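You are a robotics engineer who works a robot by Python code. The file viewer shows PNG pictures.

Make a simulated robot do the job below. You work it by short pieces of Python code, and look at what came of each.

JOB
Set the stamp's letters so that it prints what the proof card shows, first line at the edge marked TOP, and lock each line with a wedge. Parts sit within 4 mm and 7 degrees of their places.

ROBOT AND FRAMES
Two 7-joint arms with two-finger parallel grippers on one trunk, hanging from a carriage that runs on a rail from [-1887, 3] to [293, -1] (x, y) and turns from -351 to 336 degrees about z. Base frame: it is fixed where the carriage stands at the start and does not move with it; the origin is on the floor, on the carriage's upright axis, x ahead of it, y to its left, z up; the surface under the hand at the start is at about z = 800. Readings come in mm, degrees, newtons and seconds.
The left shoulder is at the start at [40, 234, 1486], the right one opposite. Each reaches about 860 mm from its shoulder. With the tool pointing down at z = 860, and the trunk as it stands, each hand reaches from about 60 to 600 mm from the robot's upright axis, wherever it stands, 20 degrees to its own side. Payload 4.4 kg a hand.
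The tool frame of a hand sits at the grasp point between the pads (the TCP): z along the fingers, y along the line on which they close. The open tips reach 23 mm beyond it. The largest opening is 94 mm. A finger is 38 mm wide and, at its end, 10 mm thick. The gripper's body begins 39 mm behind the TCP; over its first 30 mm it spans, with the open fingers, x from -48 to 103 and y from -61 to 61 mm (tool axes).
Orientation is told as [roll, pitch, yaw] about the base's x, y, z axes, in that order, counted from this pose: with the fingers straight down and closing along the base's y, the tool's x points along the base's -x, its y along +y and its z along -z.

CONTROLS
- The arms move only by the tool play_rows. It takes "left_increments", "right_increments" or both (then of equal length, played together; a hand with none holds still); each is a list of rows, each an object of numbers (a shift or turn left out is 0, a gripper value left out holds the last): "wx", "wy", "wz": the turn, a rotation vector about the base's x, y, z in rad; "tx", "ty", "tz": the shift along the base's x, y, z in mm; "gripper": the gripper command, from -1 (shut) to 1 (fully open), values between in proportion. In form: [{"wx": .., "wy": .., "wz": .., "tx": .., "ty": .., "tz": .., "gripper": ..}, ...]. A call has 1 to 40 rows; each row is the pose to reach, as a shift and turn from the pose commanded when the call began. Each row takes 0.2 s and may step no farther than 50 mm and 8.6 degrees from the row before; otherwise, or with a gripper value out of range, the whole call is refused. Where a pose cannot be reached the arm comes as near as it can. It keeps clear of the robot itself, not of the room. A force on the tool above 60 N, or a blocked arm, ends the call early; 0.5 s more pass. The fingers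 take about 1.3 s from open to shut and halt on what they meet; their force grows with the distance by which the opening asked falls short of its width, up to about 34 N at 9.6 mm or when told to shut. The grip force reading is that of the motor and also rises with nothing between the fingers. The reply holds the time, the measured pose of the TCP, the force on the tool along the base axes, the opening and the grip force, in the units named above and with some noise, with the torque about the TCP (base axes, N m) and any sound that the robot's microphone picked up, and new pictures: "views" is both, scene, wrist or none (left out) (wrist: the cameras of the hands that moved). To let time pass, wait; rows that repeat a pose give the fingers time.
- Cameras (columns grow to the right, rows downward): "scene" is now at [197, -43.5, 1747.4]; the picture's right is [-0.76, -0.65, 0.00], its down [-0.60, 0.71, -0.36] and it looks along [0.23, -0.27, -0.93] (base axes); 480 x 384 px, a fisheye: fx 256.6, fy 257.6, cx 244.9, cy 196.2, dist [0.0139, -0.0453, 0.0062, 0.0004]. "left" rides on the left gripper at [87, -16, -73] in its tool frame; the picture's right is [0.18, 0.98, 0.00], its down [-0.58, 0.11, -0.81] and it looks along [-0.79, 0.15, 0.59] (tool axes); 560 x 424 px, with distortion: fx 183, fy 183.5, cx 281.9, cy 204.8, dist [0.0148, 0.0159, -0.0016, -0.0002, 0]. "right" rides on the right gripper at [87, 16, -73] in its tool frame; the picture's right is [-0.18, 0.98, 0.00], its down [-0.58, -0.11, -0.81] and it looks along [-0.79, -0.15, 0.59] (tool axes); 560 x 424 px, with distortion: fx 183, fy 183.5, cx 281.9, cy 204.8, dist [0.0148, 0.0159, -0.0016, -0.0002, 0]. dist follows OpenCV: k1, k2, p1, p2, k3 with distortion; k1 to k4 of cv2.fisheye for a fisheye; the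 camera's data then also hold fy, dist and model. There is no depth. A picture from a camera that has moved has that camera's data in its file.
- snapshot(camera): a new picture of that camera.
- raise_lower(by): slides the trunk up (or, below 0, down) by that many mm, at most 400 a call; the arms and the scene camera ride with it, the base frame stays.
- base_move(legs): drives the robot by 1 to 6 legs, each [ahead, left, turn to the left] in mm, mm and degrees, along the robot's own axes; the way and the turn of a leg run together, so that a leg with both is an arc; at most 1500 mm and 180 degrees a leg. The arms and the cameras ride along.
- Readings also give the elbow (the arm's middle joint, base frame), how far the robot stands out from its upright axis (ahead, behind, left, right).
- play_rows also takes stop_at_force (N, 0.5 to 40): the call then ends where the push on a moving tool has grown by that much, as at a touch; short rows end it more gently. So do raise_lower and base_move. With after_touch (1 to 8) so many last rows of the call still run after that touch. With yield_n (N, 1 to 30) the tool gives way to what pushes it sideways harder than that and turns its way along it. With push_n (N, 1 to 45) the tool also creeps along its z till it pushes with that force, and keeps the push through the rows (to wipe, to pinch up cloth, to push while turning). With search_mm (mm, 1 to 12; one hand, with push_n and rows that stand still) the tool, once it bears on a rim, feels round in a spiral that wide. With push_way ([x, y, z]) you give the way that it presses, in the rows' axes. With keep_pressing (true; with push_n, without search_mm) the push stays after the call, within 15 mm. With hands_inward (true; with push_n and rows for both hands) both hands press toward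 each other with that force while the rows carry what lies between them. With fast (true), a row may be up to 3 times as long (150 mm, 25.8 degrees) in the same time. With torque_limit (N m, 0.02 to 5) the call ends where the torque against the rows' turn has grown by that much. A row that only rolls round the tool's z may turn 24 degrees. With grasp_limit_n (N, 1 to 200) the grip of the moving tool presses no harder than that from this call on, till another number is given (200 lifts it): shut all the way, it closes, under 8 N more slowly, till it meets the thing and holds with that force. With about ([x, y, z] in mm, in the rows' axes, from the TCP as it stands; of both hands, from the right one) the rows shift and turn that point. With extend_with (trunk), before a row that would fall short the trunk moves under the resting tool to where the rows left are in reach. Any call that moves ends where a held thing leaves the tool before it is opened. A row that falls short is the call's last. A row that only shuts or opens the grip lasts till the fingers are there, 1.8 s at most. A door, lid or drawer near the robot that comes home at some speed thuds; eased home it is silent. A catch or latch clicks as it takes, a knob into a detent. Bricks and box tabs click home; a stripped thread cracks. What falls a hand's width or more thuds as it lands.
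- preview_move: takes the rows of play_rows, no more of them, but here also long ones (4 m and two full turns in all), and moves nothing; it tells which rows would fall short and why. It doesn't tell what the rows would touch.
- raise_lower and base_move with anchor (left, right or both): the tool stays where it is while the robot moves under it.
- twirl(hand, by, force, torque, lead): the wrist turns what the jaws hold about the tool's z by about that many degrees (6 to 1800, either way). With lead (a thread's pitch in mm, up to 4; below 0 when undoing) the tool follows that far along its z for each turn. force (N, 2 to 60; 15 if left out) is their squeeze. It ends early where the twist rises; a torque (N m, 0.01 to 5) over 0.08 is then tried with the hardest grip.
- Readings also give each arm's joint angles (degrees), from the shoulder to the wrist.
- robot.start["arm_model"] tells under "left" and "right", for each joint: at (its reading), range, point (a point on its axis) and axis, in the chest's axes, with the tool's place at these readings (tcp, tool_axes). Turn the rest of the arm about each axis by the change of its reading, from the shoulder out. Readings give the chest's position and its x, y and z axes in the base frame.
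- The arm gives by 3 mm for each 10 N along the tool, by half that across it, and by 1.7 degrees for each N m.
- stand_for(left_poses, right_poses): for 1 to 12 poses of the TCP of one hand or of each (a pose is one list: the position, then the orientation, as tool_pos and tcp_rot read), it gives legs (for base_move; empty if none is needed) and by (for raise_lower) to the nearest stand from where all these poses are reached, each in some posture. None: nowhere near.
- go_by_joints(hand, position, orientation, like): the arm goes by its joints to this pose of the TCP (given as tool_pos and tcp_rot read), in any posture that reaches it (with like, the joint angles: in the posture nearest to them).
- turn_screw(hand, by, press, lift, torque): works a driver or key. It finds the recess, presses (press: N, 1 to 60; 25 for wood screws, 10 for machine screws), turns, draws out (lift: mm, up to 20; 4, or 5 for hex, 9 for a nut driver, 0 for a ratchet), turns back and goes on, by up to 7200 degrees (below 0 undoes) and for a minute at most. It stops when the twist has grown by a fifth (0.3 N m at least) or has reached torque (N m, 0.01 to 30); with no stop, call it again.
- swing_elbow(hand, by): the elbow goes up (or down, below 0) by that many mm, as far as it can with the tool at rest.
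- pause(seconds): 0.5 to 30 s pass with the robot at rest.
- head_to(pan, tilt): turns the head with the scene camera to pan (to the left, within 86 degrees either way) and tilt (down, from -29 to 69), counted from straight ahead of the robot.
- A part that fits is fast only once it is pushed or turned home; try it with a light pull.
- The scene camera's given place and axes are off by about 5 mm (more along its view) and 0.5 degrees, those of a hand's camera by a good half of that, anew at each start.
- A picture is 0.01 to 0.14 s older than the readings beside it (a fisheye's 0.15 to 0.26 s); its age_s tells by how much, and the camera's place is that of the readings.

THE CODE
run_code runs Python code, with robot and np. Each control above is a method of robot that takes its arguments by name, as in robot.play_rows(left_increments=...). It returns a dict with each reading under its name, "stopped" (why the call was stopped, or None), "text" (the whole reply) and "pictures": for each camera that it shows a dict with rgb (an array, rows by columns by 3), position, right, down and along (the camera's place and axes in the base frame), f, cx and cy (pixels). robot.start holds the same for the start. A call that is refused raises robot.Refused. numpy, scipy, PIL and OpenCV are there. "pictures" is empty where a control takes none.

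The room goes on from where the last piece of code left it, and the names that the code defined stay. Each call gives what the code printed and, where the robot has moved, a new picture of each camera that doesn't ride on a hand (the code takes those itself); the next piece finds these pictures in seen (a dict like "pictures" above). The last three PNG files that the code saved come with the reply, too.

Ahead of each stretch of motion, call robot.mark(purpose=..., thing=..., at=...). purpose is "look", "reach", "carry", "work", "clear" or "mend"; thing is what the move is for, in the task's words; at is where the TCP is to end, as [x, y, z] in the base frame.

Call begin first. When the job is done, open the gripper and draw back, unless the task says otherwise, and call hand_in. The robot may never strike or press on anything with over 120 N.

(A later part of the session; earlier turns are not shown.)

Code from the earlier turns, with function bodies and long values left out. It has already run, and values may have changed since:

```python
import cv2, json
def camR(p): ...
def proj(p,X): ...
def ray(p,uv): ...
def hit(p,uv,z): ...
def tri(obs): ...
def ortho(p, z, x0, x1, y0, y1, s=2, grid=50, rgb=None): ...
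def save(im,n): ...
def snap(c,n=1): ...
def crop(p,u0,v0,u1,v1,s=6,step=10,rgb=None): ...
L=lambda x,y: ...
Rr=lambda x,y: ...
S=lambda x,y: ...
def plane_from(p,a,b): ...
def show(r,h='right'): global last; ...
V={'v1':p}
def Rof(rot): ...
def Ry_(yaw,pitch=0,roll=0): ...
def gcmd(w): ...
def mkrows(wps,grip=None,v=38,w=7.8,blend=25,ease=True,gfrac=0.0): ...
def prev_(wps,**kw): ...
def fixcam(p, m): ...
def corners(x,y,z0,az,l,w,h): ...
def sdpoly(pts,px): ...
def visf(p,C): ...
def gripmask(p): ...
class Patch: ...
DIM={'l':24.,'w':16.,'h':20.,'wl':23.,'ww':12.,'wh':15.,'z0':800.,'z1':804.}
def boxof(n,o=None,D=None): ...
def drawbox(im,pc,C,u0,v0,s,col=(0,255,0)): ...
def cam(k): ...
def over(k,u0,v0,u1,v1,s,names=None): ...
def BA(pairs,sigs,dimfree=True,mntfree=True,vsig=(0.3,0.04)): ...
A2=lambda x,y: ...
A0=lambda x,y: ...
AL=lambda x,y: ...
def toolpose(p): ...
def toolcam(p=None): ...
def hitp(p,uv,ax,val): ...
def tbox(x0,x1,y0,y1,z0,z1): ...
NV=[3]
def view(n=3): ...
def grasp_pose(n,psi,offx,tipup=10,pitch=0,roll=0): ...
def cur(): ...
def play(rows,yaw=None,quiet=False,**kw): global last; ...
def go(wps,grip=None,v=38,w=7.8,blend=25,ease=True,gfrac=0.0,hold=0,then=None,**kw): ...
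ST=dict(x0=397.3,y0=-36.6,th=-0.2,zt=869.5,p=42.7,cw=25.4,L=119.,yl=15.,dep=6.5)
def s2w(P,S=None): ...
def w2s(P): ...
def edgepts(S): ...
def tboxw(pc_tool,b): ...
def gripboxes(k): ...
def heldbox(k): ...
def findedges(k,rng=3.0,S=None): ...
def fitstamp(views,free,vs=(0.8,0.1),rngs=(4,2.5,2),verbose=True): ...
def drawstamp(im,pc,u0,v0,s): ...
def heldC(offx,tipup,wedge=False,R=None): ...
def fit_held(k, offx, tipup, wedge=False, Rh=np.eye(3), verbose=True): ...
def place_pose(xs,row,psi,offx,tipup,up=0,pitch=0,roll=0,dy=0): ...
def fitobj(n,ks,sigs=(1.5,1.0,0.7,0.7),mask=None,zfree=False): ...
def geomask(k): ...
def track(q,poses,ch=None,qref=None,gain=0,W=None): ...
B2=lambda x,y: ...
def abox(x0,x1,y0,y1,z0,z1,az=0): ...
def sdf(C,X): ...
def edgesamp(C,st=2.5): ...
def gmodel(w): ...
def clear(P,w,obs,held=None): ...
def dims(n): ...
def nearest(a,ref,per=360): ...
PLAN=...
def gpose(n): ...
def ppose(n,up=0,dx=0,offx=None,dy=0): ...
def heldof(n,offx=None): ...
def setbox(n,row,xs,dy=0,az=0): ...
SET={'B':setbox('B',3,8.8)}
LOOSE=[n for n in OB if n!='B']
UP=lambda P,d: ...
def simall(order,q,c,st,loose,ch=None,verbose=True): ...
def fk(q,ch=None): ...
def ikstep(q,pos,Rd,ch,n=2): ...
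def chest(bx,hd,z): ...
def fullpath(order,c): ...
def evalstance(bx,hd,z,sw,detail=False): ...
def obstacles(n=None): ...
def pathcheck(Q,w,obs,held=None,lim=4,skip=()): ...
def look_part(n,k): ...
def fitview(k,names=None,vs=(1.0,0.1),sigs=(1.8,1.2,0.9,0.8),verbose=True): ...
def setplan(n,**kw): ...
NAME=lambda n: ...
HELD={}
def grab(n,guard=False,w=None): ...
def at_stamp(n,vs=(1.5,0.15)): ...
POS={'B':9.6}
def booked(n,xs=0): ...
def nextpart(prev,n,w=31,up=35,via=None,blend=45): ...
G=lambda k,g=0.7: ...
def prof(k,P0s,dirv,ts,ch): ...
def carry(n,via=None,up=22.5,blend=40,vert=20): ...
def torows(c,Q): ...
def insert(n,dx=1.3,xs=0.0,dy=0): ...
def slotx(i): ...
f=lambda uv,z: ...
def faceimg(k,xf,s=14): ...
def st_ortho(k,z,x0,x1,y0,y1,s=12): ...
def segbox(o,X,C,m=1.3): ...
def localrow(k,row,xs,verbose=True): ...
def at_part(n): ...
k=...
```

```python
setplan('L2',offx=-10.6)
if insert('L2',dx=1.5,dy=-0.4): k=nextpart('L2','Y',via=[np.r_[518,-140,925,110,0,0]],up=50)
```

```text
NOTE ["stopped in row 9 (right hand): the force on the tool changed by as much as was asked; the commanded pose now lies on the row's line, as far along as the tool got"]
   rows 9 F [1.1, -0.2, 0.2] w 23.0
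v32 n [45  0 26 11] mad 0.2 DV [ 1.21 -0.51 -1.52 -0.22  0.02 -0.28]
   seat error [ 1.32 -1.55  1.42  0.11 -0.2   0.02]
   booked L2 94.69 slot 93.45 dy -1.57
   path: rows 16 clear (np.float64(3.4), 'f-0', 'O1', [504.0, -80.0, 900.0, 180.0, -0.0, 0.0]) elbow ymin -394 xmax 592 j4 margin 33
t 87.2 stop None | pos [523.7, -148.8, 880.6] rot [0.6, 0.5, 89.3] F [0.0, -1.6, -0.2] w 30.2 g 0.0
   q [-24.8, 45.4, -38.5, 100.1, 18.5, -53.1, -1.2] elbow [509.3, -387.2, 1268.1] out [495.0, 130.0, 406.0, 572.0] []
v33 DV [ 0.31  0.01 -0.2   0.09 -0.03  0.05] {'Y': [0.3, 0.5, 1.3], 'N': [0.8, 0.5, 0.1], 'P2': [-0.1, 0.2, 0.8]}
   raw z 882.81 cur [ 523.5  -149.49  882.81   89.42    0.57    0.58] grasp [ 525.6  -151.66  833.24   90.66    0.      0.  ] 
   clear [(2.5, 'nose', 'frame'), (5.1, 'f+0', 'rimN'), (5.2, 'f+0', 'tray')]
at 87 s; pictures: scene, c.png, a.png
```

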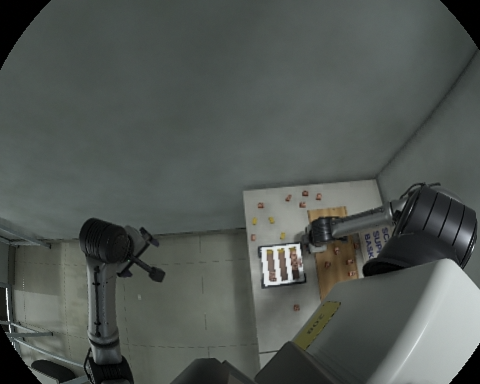

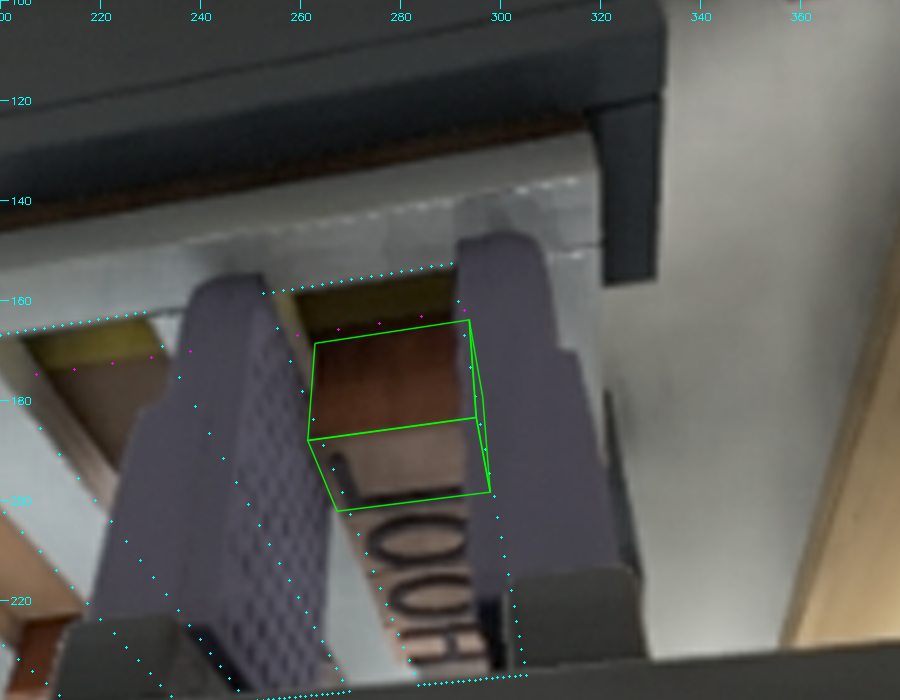

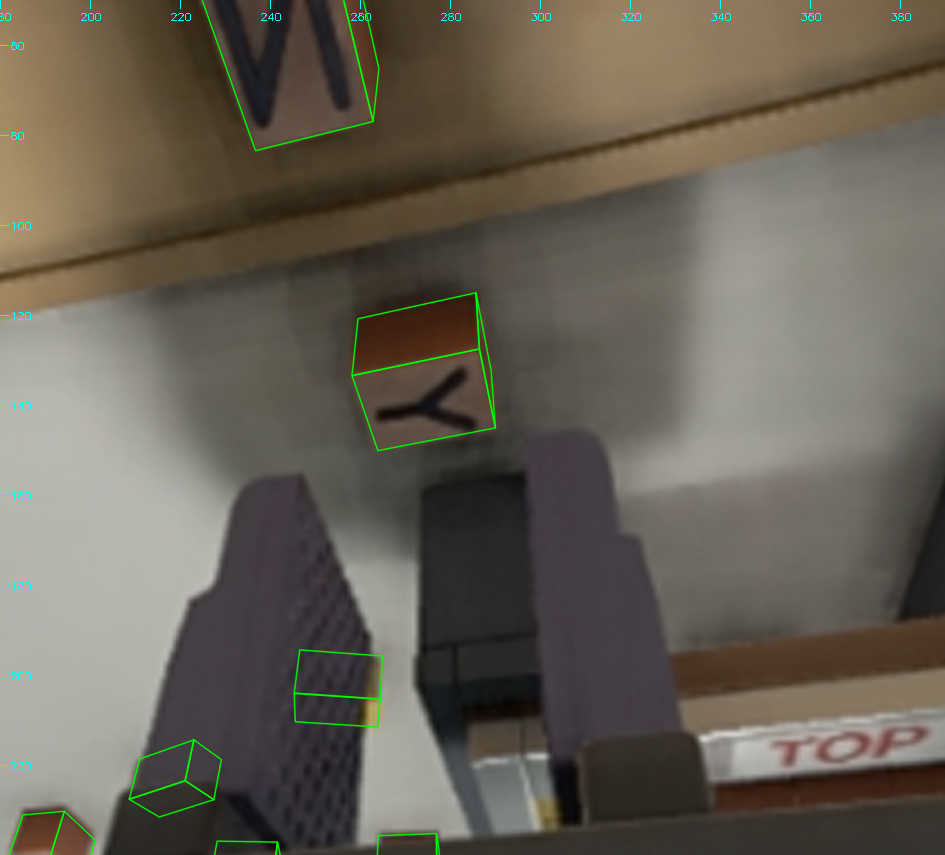

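```python
SET['L2']=setbox('L2',1,POS['L2'],-0.8)
def slotx(i): return 8.7+16.9*i if i<6 else 109.7
setplan('Y',offx=-3,tu=11.8); print(clear(gpose('Y'),30,obstacles('Y'))[:3]); HELD['dx']=0
if grab('Y',guard=True):
    c=cur(); k=carry('Y',via=[UP(c,60),UP(c,100)+[-3,12,0,10,0,0]]); localrow(k,2,93)
```

```text
[(np.float64(2.8), 'nose', 'frame'), (np.float64(4.1), 'f+0', 'rimN'), (np.float64(4.3), 'f+0', 'tray')]
t 90.4 stop None | pos [523.2, -152.9, 831.0] rot [-0.2, 0.0, 90.6] F [0.1, -0.8, -0.7] w 23.0 g 20.0
   q [-21.3, 40.6, -40.8, 88.1, 17.8, -46.1, -5.0] elbow [498.3, -364.0, 1239.8] out [495.0, 125.0, 406.0, 547.0] []
   NOTE ['left_mean force: [0.18, 0.06, -0.09]', 'right_mean force: [0.27, -0.02, 0.49]']
   at [-2.33 -0.68 -1.43 -0.07  0.   -0.06]
   path: rows 18 clear (np.float64(6.9), 'nose', 'frame', [523.0, -153.0, 838.0, 91.0, 0.0, -0.0]) elbow ymin -399 xmax 592 j4 margin 30
t 94.5 stop None | pos [497.1, -36.4, 917.0] rot [-0.1, 0.0, 179.8] F [0.2, -1.1, -1.1] w 23.0 g 20.7
   q [1.7, 45.6, -68.4, 107.0, 18.7, -65.0, -69.3] elbow [586.6, -303.7, 1243.8] out [495.0, 94.0, 406.0, 560.0] []
v35 n [46  6 27 16] mad 0.27 DV [ 0.16 -1.75 -1.51 -0.22  0.04 -0.12]
held {'bot': [-2.4, 0.1], 'top': [-2.03, 0.37], 'left': [0.4, 0.24]}
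   cur [497.69 -36.75 919.84 179.9   -0.33  -0.21] place [494.93 -36.13 896.87 179.89   0.     0.  ]
   local edges {-1: [-12.36, 16.0, 107.5], 1: [12.6, 30.0, 87.17]} centre 0.12 width 24.96
at 94 s; pictures: scene, b.png
```

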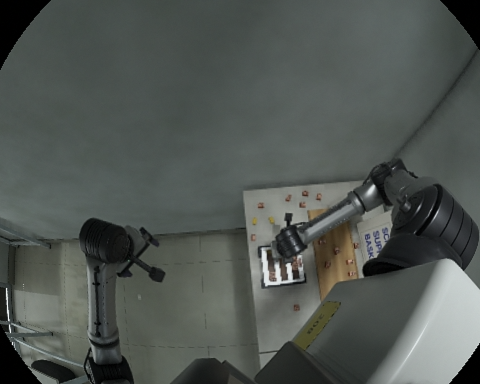

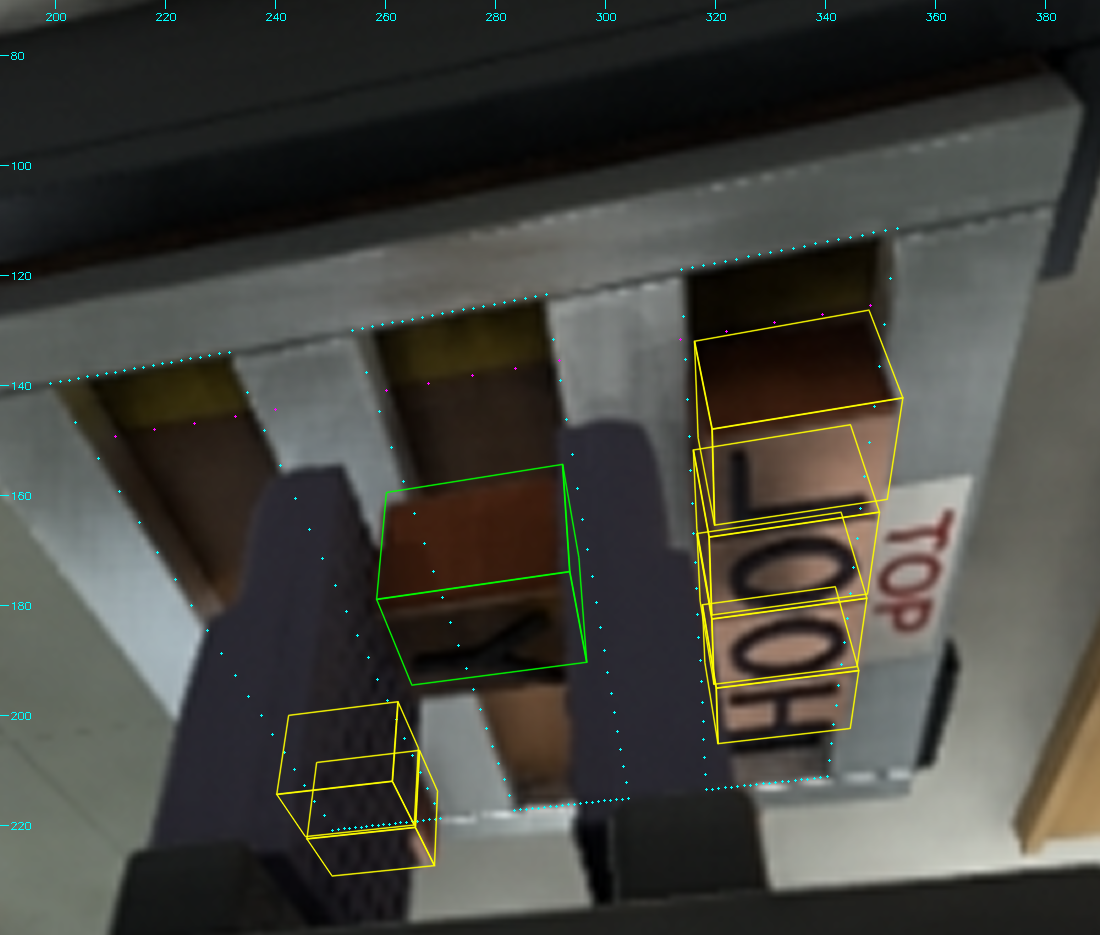

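```python
def held_update(n,kg=None,zerr=0.0):
    # in-hand offset from the near top edge, with the grasp height as measured
    row,sl,psi,py,ox,tu,pit,rol=PLAN[n]; tu2=tu+zerr; k='v%d'%(NV[0]-1); Rh=Ry_(0,pit,0).T@Ry_(0,0,0)
    t=fit_held(k,ox,tu2,n[0]=='W',Rh,verbose=False)['top'][0]; t2=fit_held(k,ox+t,tu2,n[0]=='W',Rh,verbose=False)['top'][0]
    setplan(n,offx=ox+t+t2,tu=tu2); print('   in hand offx %.2f (plan %.2f) tu %.2f'%(ox+t+t2,ox,tu2))
def lower(n,dx,up=10.3,dy=0,guard=False):
    c=cur(); P=ppose(n,up=up,dx=dx,dy=dy); mid=np.r_[P[:2],c[2]-3,P[3:]]
    r=go([mid,P],v=5 if guard else 7,blend=1.5,quiet=True,ease=not guard,**({'stop_at_force':3} if guard else {})); return at_stamp(n)
def seat(n,dx=None,xs=0.0,dy=None):
    row,sl,psi,py,ox,tu,pit,rol=PLAN[n]; dy=YB[(row,py)] if dy is None else dy
    c=cur(); u0=c[2]-ppose(n)[2]; d0=c[0]-ppose(n,dx=xs)[0]; dx=d0 if dx is None else dx
    st=[(max(u0-1.2,8.6),dx),(7.6,dx),(5.8,dx*0.95),(3.8,dx*0.6),(2.0,dx*0.25),(0.8,0),(-0.5,0),(-1.7,0)]
    Q=[ppose(n,up=u,dx=xs+d,dy=dy) for u,d in st]
    r=play(torows(c,Q),stop_at_force=3,quiet=True); print('   rows',len(Q),'F',r['right_contact_force'],'w',r['right_grip_width'])
    k=view(3); V[k]['held']=heldof(n); V[k]['set']=dict(SET); fitstamp([k],[],vs=(1.2,0.15),rngs=(4,2.5,2))
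    e=cur()-ppose(n,dx=xs); print('   seat error',e.round(2))
    im=drawstamp(crop(V[k],200,100,380,240,5,20,rgb=G(k)),cam(k),200,100,5); drawbox(im,cam(k),heldbox(k)[0],200,100,5); save(im,'c.png')
    HELD['e']=e; return -1.6<e[2]<1.8
YB={(1,180):-0.7,(2,180):-0.35,(3,180):-0.15,(1,0):-0.1,(2,0):0.2,(3,0):0.4}
held_update('Y',zerr=-1.3)
k=lower('Y',0,dy=-0.35)
ok=seat('Y',dx=0)
```

```text
in hand offx -3.75 (plan -3.00) tu 10.50
v36 n [39  5 27  6] mad 0.19 DV [ 0.56 -0.69 -1.44 -0.21  0.02 -0.12]
held {'bot': [-0.32, 0.11], 'top': [-0.0, 0.31], 'left': [-0.05, 0.24]}
   cur [495.36 -36.07 905.65 179.9   -0.24  -0.33] place [495.68 -36.13 895.57 179.89   0.     0.  ]
   NOTE ["stopped in row 8 (right hand): the force on the tool changed by as much as was asked; the commanded pose now lies on the row's line, as far along as the tool got"]
   rows 8 F [-0.4, -0.6, -0.2] w 23.0
v37 n [29  0 27  7] mad 0.18 DV [ 0.94 -0.08 -0.06 -0.12  0.07 -0.23]
   seat error [ 0.28 -0.1  -0.11  0.17  0.29  0.3 ]
at 98 s; pictures: scene, b.png, c.png
```

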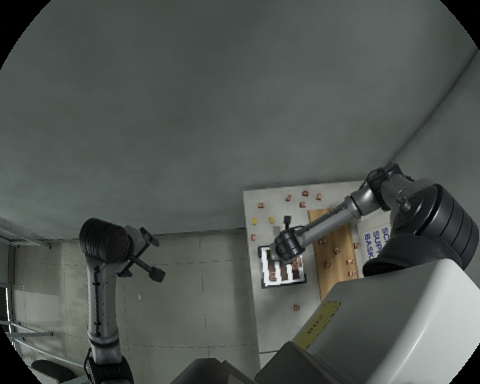

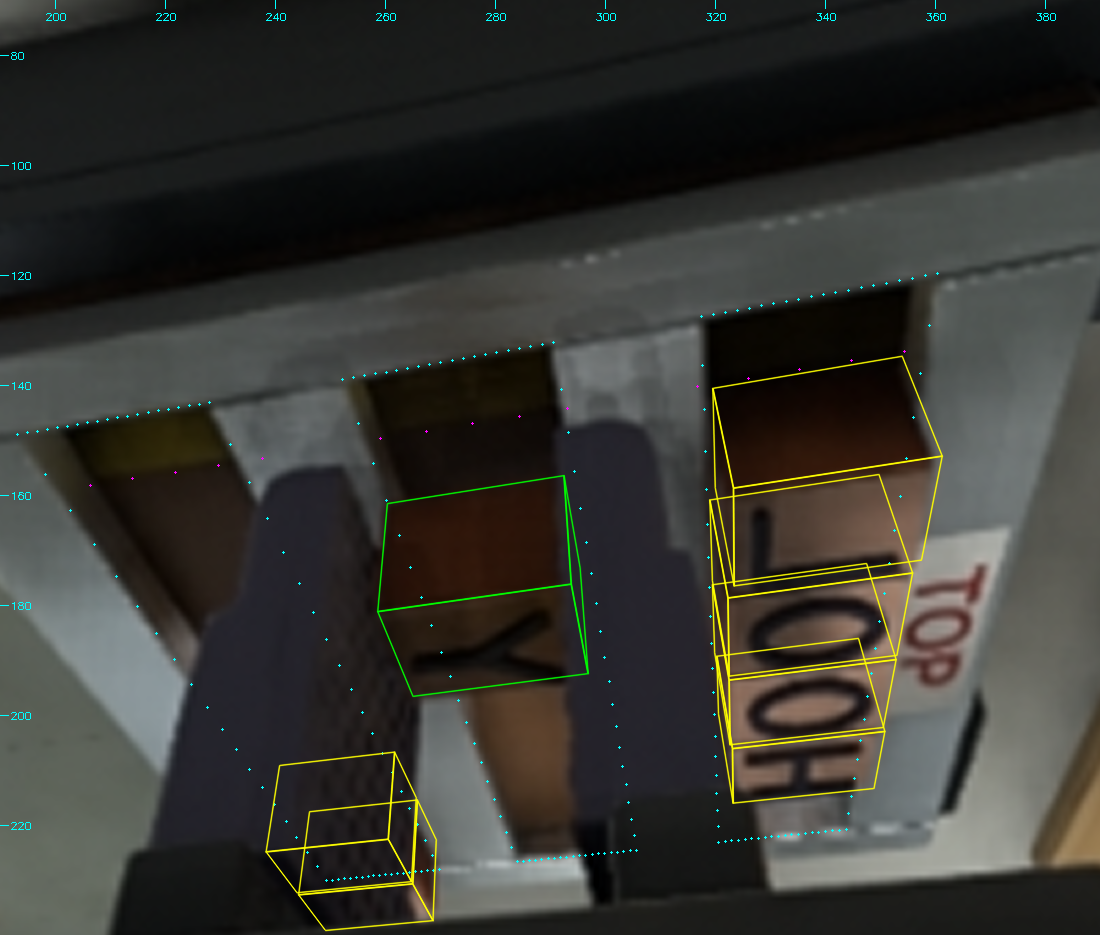

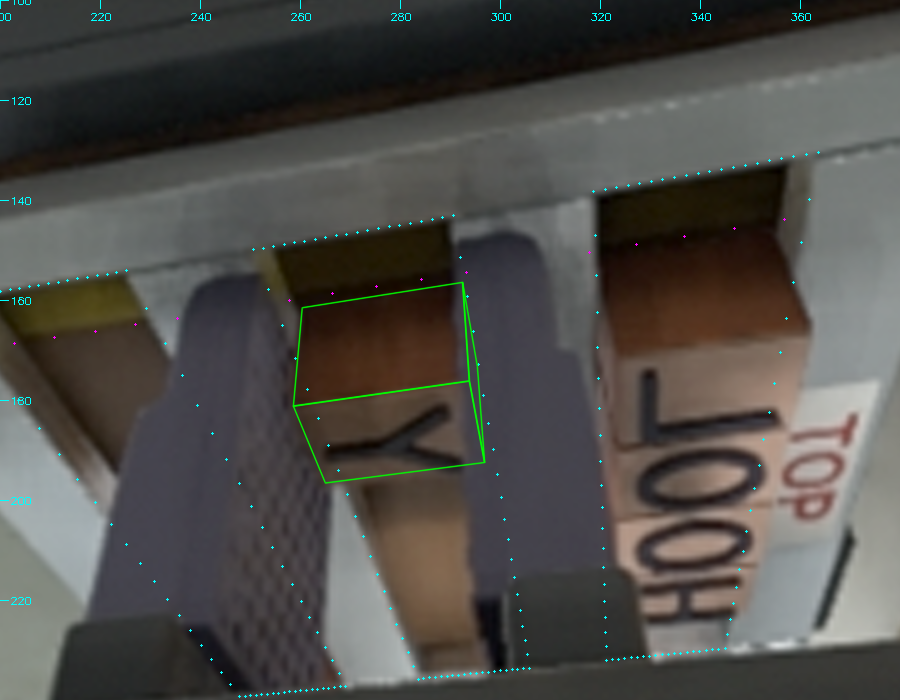

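```python
POS['L2']=94.0; SET['L2']=setbox('L2',1,POS['L2'],-0.7)
def grab(n,guard=False,w=None):
    g=gpose(n); robot.mark(purpose='reach',thing=NAME(n),at=[float(x) for x in g[:3]])
    if guard:
        r=go([UP(g,14),g],grip=w,v=5,blend=5,ease=False,stop_at_force=4,quiet=True)
        if r['stopped']: show(r); return False
        r=play([dict(gripper=gcmd(17))],quiet=True)
    else: r=go([UP(g,16),g],grip=w,v=16,blend=8,then=17,quiet=True)
    k=view(); e=cur()-g; ze=0.6*e[2]+0.25*(r['right_tool_pos'][2]+1.3-g[2]); print('   grasped w',r['right_grip_width'],'g',r['right_grasp_force'],'at',e.round(2),'ze',round(ze,2))
    ok=22<r['right_grip_width']<24.6 and r['right_grasp_force']>10
    if ok: held_update(n,zerr=ze)
    return ok
def carry(n,via=None,up=11,dx=0,blend=40,topup=50):
    c=cur(); p=ppose(n); row,py=PLAN[n][0],PLAN[n][3]; pre=ppose(n,up=up,dx=dx,dy=YB[(row,py)]); top=UP(pre,topup-up); robot.mark(purpose='carry',thing=NAME(n),at=[float(x) for x in p[:3]])
    LOOSE.remove(n) if n in LOOSE else None
    if via is None:
        d=np.hypot(max(380-c[0],0,c[0]-535),max(-117-c[1],0,c[1]-46)); f=np.clip((d-45)/np.linalg.norm(pre[:2]-c[:2]),0,0.6)
        via=[UP(c,28),np.r_[c[:2]+f*(pre[:2]-c[:2]),p[2]+40,c[3:]+max(f,0.1)*(pre[3:]-c[3:])]]
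    _,Q=mkrows(via+[top,UP(pre,36-up)],blend=blend); Q=np.r_[Q,[UP(pre,u-up) for u in (26,18,13.2) if u>up+1]+[pre]]
    pathcheck(Q,23,obstacles(),heldof(n),lim=-0.1,skip=[('held','table'),('held','tray')]+[(f,t) for f in ('f+0','f-0') for t in ('rimN','rimF','tray','table')])
    r=play(torows(c,Q),Q[-1][3]); return at_stamp(n)
k=nextpart('Y','L1',w=36,via=[np.r_[560,30,925,105,0,0]],up=42)
```

```text
booked Y 93.59 slot 93.2 dy -0.23
   path: rows 17 clear (np.float64(4.7), 'f+0', 'O1', [496.0, -36.0, 898.0, 180.0, 0.0, 0.0]) elbow ymin -305 xmax 587 j4 margin 36
t 102.4 stop None | pos [581.2, 68.9, 873.7] rot [0.3, 0.3, 81.3] F [0.2, 0.1, 0.0] w 35.9 g 0.1
   q [-0.2, 23.0, -37.3, 83.7, 19.4, -70.5, -4.2] elbow [505.8, -218.0, 1175.5] out [495.0, 94.0, 406.0, 446.0] []
v38 DV [-0.43  0.07  0.29  0.05  0.2   0.16] {'L1': [-0.7, 1.1, 0.3], 'S1': [-1.1, 0.2, -1.0], 'W3': [0.8, -0.5, -0.4]}
   raw z 874.63 cur [581.88  68.51 874.44  81.35   0.2    0.48] grasp [581.64  69.55 832.24  81.74   0.     0.  ] 
   clear [(10.2, 'f+0', 'table'), (10.2, 'f-0', 'table'), (12.9, 'body', 'frame')]
at 102 s; pictures: scene, a.png
```

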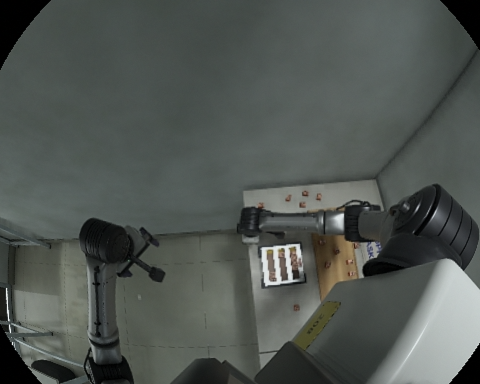

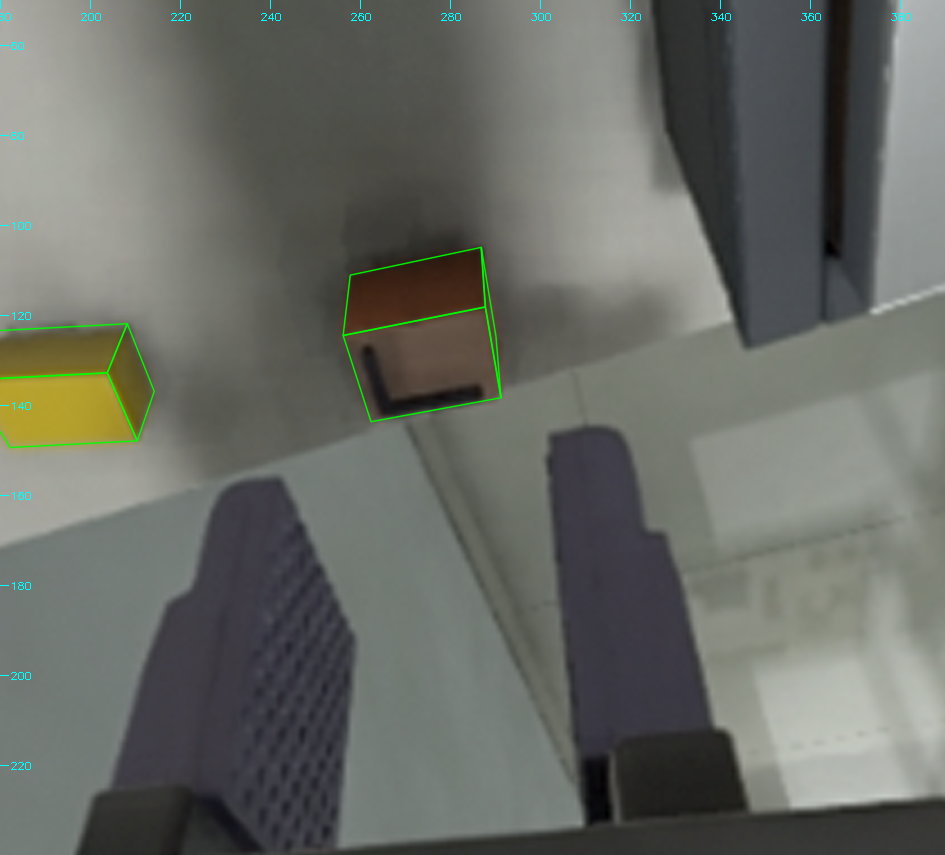

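```python
for n in PLAN:
    if n not in SET and n[0]!='W':
        if PLAN[n][4]==12.5: setplan(n,offx=13.2)
        if PLAN[n][4]==-11.3: setplan(n,offx=-11.9)
if grab('L1'):
    c=cur(); k=carry('L1',dx=-4.5,via=[UP(c,50),UP(c,105)+[-10,-12,0,12,0,0]])
```

```text
grasped w 23.0 g 20.5 at [-0.91 -0.94 -0.18  0.1  -0.19 -0.23] ze -0.3
   in hand offx 12.36 (plan 13.20) tu 10.20
   path: rows 20 clear (np.float64(3.9), 'held', 'frame', [458.0, -36.0, 906.0, 180.0, 0.0, 0.0]) elbow ymin -308 xmax 578 j4 margin 31
t 108.8 stop None | pos [457.2, -35.3, 903.9] rot [-0.3, 0.2, 179.6] F [0.5, 0.4, -0.4] w 23.0 g 20.1
   q [0.5, 42.3, -71.7, 105.6, 13.6, -65.5, -64.8] elbow [568.8, -297.7, 1228.7] out [495.0, 94.0, 406.0, 541.0] []
v40 n [58  9 27  8] mad 0.2 DV [-1.    0.29 -0.86 -0.2  -0.08 -0.13]
held {'bot': [-0.34, 0.31], 'top': [0.08, 0.37], 'left': [0.14, 0.34]}
   cur [458.72 -36.19 906.38 179.48   0.04  -0.34] place [462.68 -36.07 895.27 179.89   0.     0.  ]
at 109 s; pictures: scene, b.png
```

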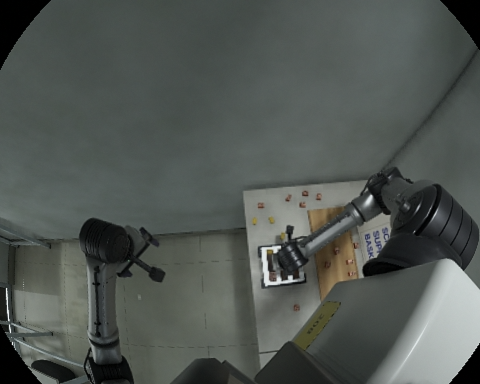

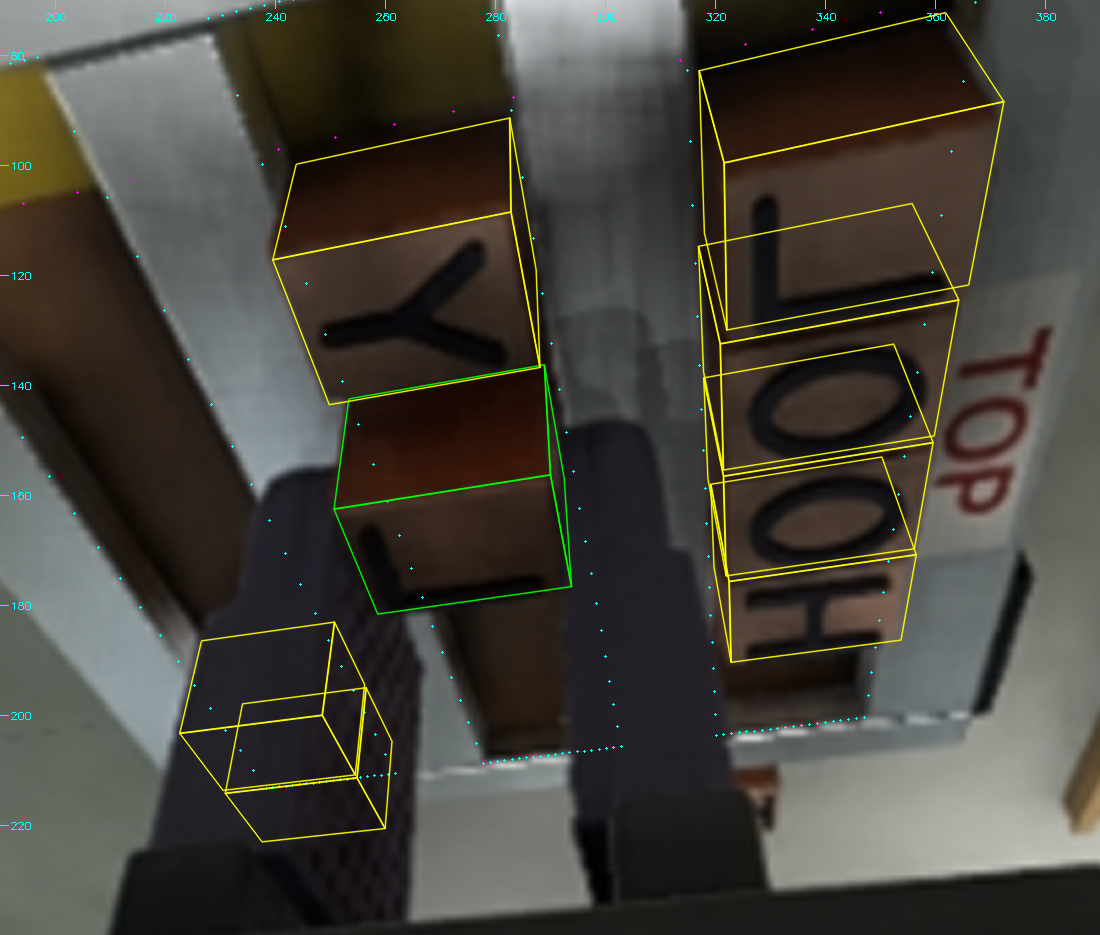

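```python
POS['L2']=93.2; SET['L2']=setbox('L2',1,POS['L2'],-0.7)
if seat('L1'): k=nextpart('L1','P1',w=36)
```

```text
NOTE ["stopped in row 8 (right hand): the force on the tool changed by as much as was asked; the commanded pose now lies on the row's line, as far along as the tool got"]
   rows 8 F [-0.5, -1.0, 1.4] w 23.0
v41 n [56 10 27  8] mad 0.21 DV [ 0.95 -0.31 -0.72 -0.23 -0.09 -0.11]
   seat error [ 0.57 -0.58  0.24  0.16 -0.09 -0.01]
   booked L1 76.84 slot 76.3 dy -0.54
   path: rows 13 clear (np.float64(3.8), 'f-0', 'Y', [463.0, -37.0, 898.0, 180.0, -0.0, -0.0]) elbow ymin -425 xmax 578 j4 margin 31
t 114.4 stop None | pos [480.2, -251.2, 878.2] rot [0.0, 0.4, 106.5] F [-0.8, 0.0, -0.3] w 36.0 g 0.1
   q [-32.3, 54.1, -47.0, 98.6, 6.9, -38.9, -1.3] elbow [522.9, -426.3, 1310.3] out [495.0, 141.0, 406.0, 607.0] []
v42 DV [ 0.12  0.1  -0.05  0.15  0.12  0.05] {'P1': [0.6, -0.9, 0.3], 'F': [0.6, -0.1, 0.0], 'R': [0.1, 0.0, -1.2]}
   raw z 879.39 cur [ 480.69 -253.85  879.27  106.6     0.26    0.16] grasp [ 480.74 -253.08  843.01  106.78    0.      0.  ] 
   clear [(10.5, 'f+0', 'tray'), (10.5, 'f-0', 'tray'), (14.7, 'f+0', 'U')]
at 114 s; pictures: scene, c.png, a.png
```

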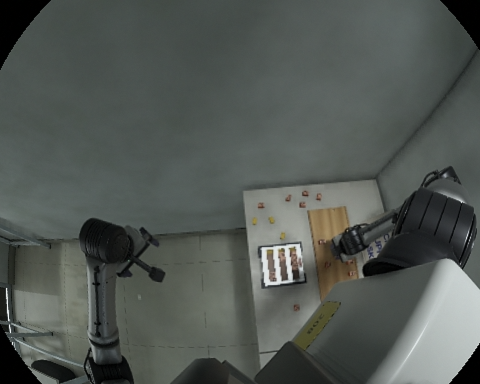

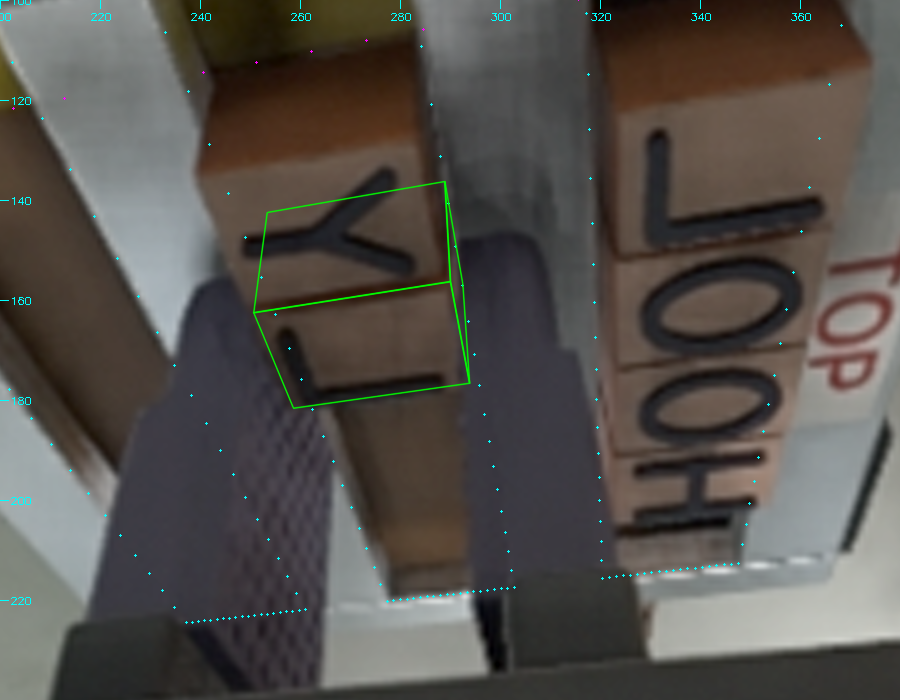

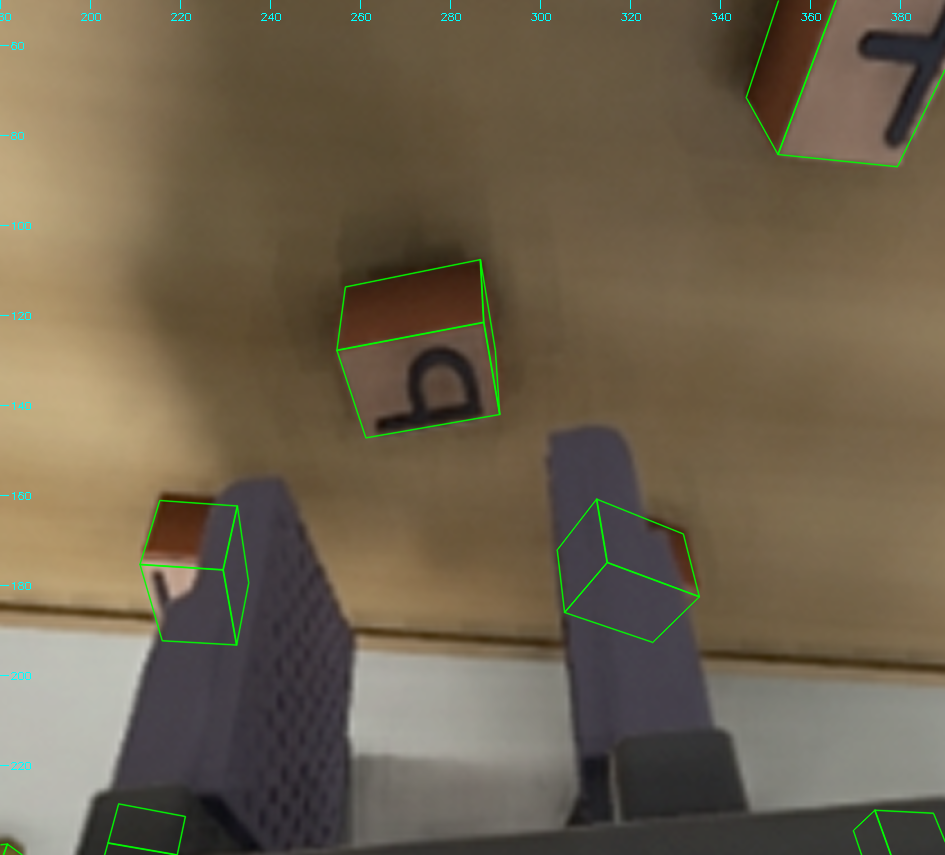

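```python
def placeok(n):
    e=cur()-ppose(n); return 8.3<e[2]<15 and abs(e[1])<3.5 and abs(HELD['res']['top'][0])<0.9
ok=False
if grab('P1'):
    k=carry('P1',dx=-4.5)
    if placeok('P1'): ok=seat('P1')
print(ok)
```

```text
grasped w 23.0 g 21.3 at [ 0.15  0.44 -1.43 -0.23  0.18  0.14] ze -1.28
   in hand offx 13.17 (plan 13.20) tu 9.22
   path: rows 16 clear (np.float64(3.9), 'held', 'frame', [440.0, -36.0, 905.0, 180.0, 0.0, 0.0]) elbow ymin -418 xmax 570 j4 margin 29
t 119.8 stop None | pos [439.3, -33.8, 904.1] rot [-0.1, -0.2, 179.8] F [0.2, -0.3, -0.3] w 22.9 g 20.7
   q [-0.3, 40.9, -72.8, 105.9, 11.9, -66.5, -63.5] elbow [563.6, -295.7, 1224.5] out [495.0, 94.0, 406.0, 532.0] []
v44 n [60 12 13  8] mad 0.17 DV [ 0.41  0.29 -0.01  0.04 -0.24 -0.02]
held {'bot': [-0.42, 0.13], 'top': [-0.02, 0.38], 'left': [0.27, 0.35]}
   cur [438.92 -34.99 905.97 179.64  -0.12  -0.49] place [444.96 -36.04 894.29 179.89   0.     0.  ]
   NOTE ["stopped in row 8 (right hand): the force on the tool changed by as much as was asked; the commanded pose now lies on the row's line, as far along as the tool got"]
   rows 8 F [-0.2, 0.4, 0.2] w 22.9
v45 n [55 12 21  8] mad 0.19 DV [ 0.9   0.78 -0.35 -0.11 -0.21 -0.1 ]
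   seat error [-0.19 -0.71  1.39  0.32 -0.18  0.13]
True
at 122 s; pictures: scene, b.png, c.png
```

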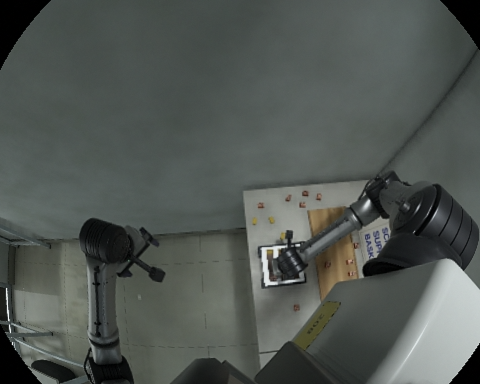

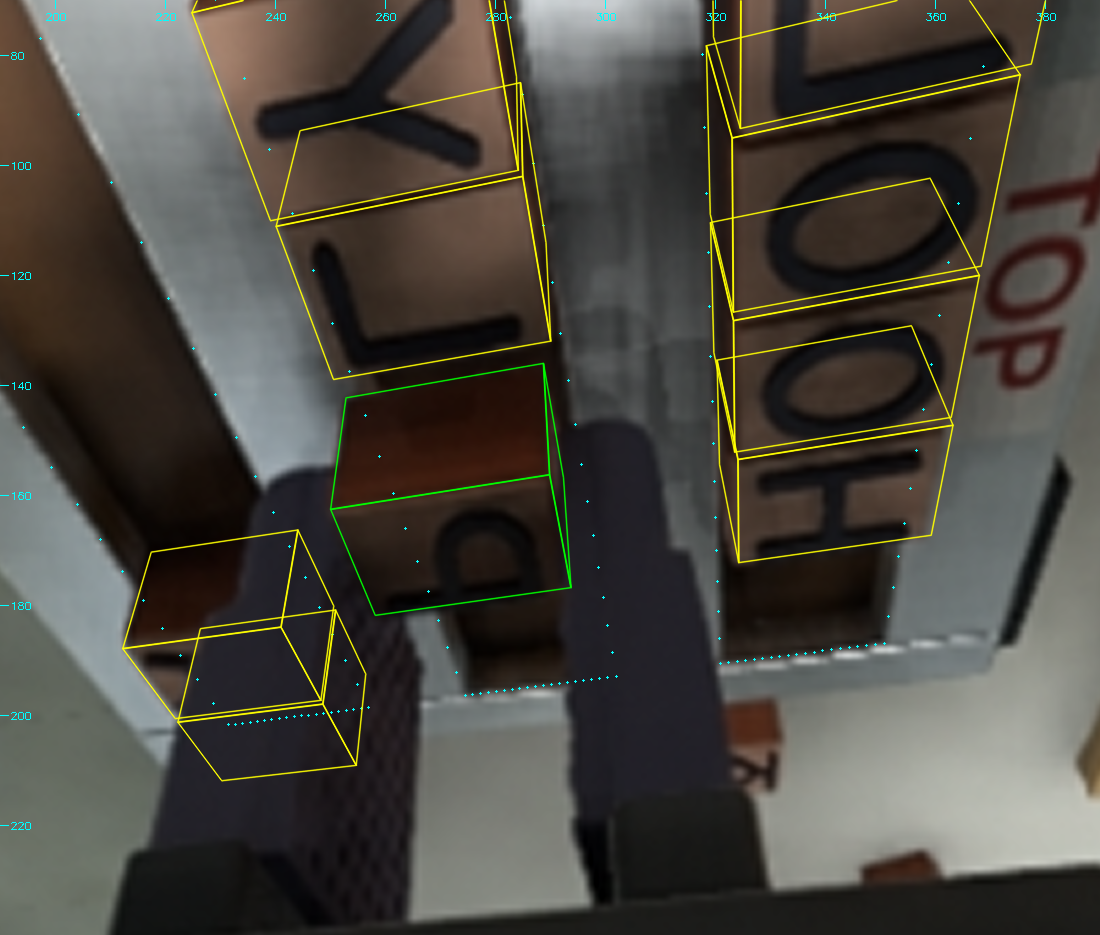

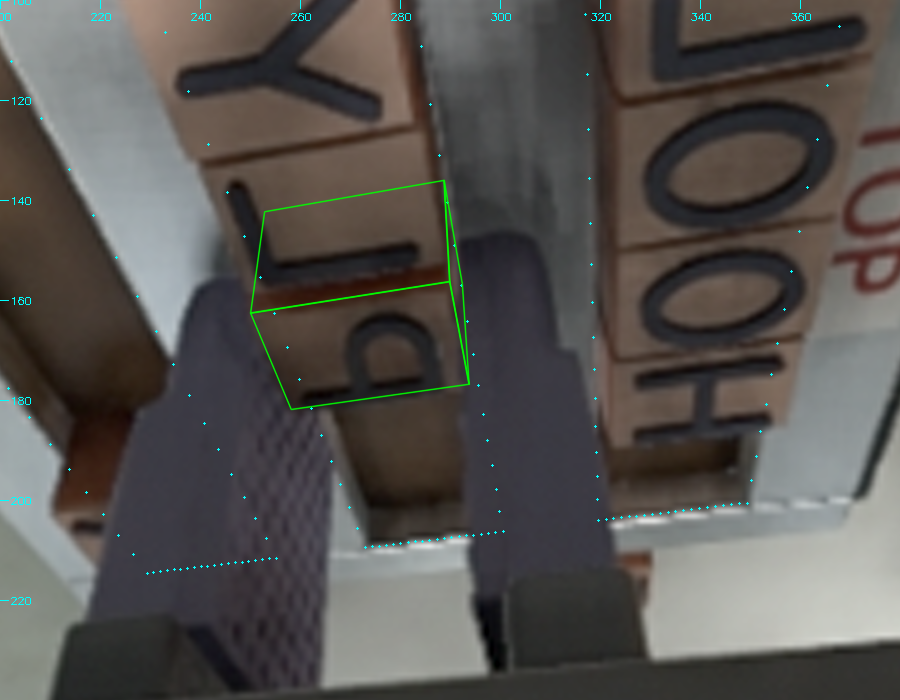

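```python
def topview(k,x0=-5,x1=125,y0=-60,y1=60,s=9,mark=True):
    z=DIM['h']-ST['dep']; xs=np.arange(x0,x1,1/s); ys=np.arange(y1,y0,-1/s); X,Y=np.meshgrid(xs,ys)
    uv=np.nan_to_num(proj(cam(k),s2w(np.stack([X,Y,np.full_like(X,z)],-1))),nan=-9).astype(np.float32); im=cv2.remap(G(k,0.6),uv[...,0],uv[...,1],cv2.INTER_CUBIC)
    for x in range(int(np.ceil(x0/5)*5),int(x1),5):
        im[:5+5*(x%10==0),int((x-x0)*s)]=(0,255,255)
        if x%10==0: cv2.putText(im,str(x),(int((x-x0)*s)+2,18),0,0.4,(0,255,255),1)
    if mark:
        for n in SET:
            C=w2s(SET[n][4:]); 
            for p_ in C: cv2.drawMarker(im,(int(round((p_[0]-x0)*s)),int(round((y1-p_[1])*s))),(0,255,0),cv2.MARKER_CROSS,7,1)
    return im
save(topview('v45',10,115,-60,18,12),'a.png')
```

```text
at 122 s; pictures: a.png
```

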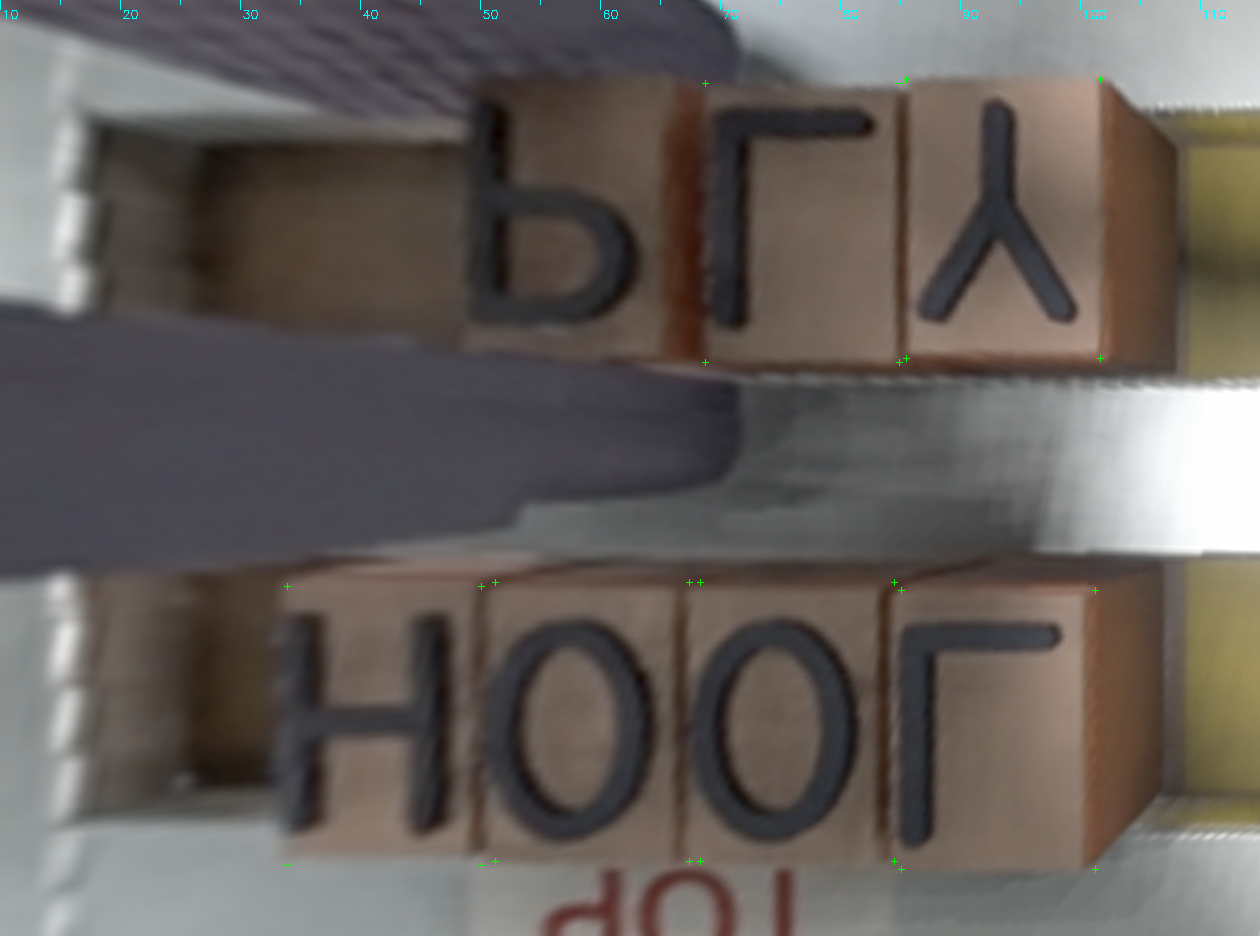

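```python
POS.update(H=41.6,O2=58.6,O1=75.5,L2=92.6)
for n in ['H','O2','O1','L2']: SET[n]=setbox(n,1,POS[n],-0.7)
setplan('P1',offx=12.0,tu=10.3)
def slide(n,d):
    c=cur(); r=play(torows(c,[c+[d*0.5,0,0.2,0,0,0],c+[d,0,0.0,0,0,0]]),quiet=True); print('   F',r['right_contact_force'])
    k=view(3); V[k]['held']=heldof(n); V[k]['set']=dict(SET); fitstamp([k],[],vs=(1.2,0.15),rngs=(4,2.5,2)); print('   seat error',(cur()-ppose(n)).round(2)); return k
robot.mark(purpose='carry',thing='letter P',at=[float(x) for x in ppose('P1')[:3]])
k=slide('P1',2.4); save(topview(k,10,115,-60,18,9),'a.png')
```

```text
F [0.8, 0.2, 0.6]
v46 n [55 10 25  8] mad 0.2 DV [ 0.36 -0.58 -0.27 -0.09 -0.2  -0.11]
   seat error [ 0.59 -0.8   0.35  0.36 -0.23  0.08]
at 123 s; pictures: scene, a.png
```

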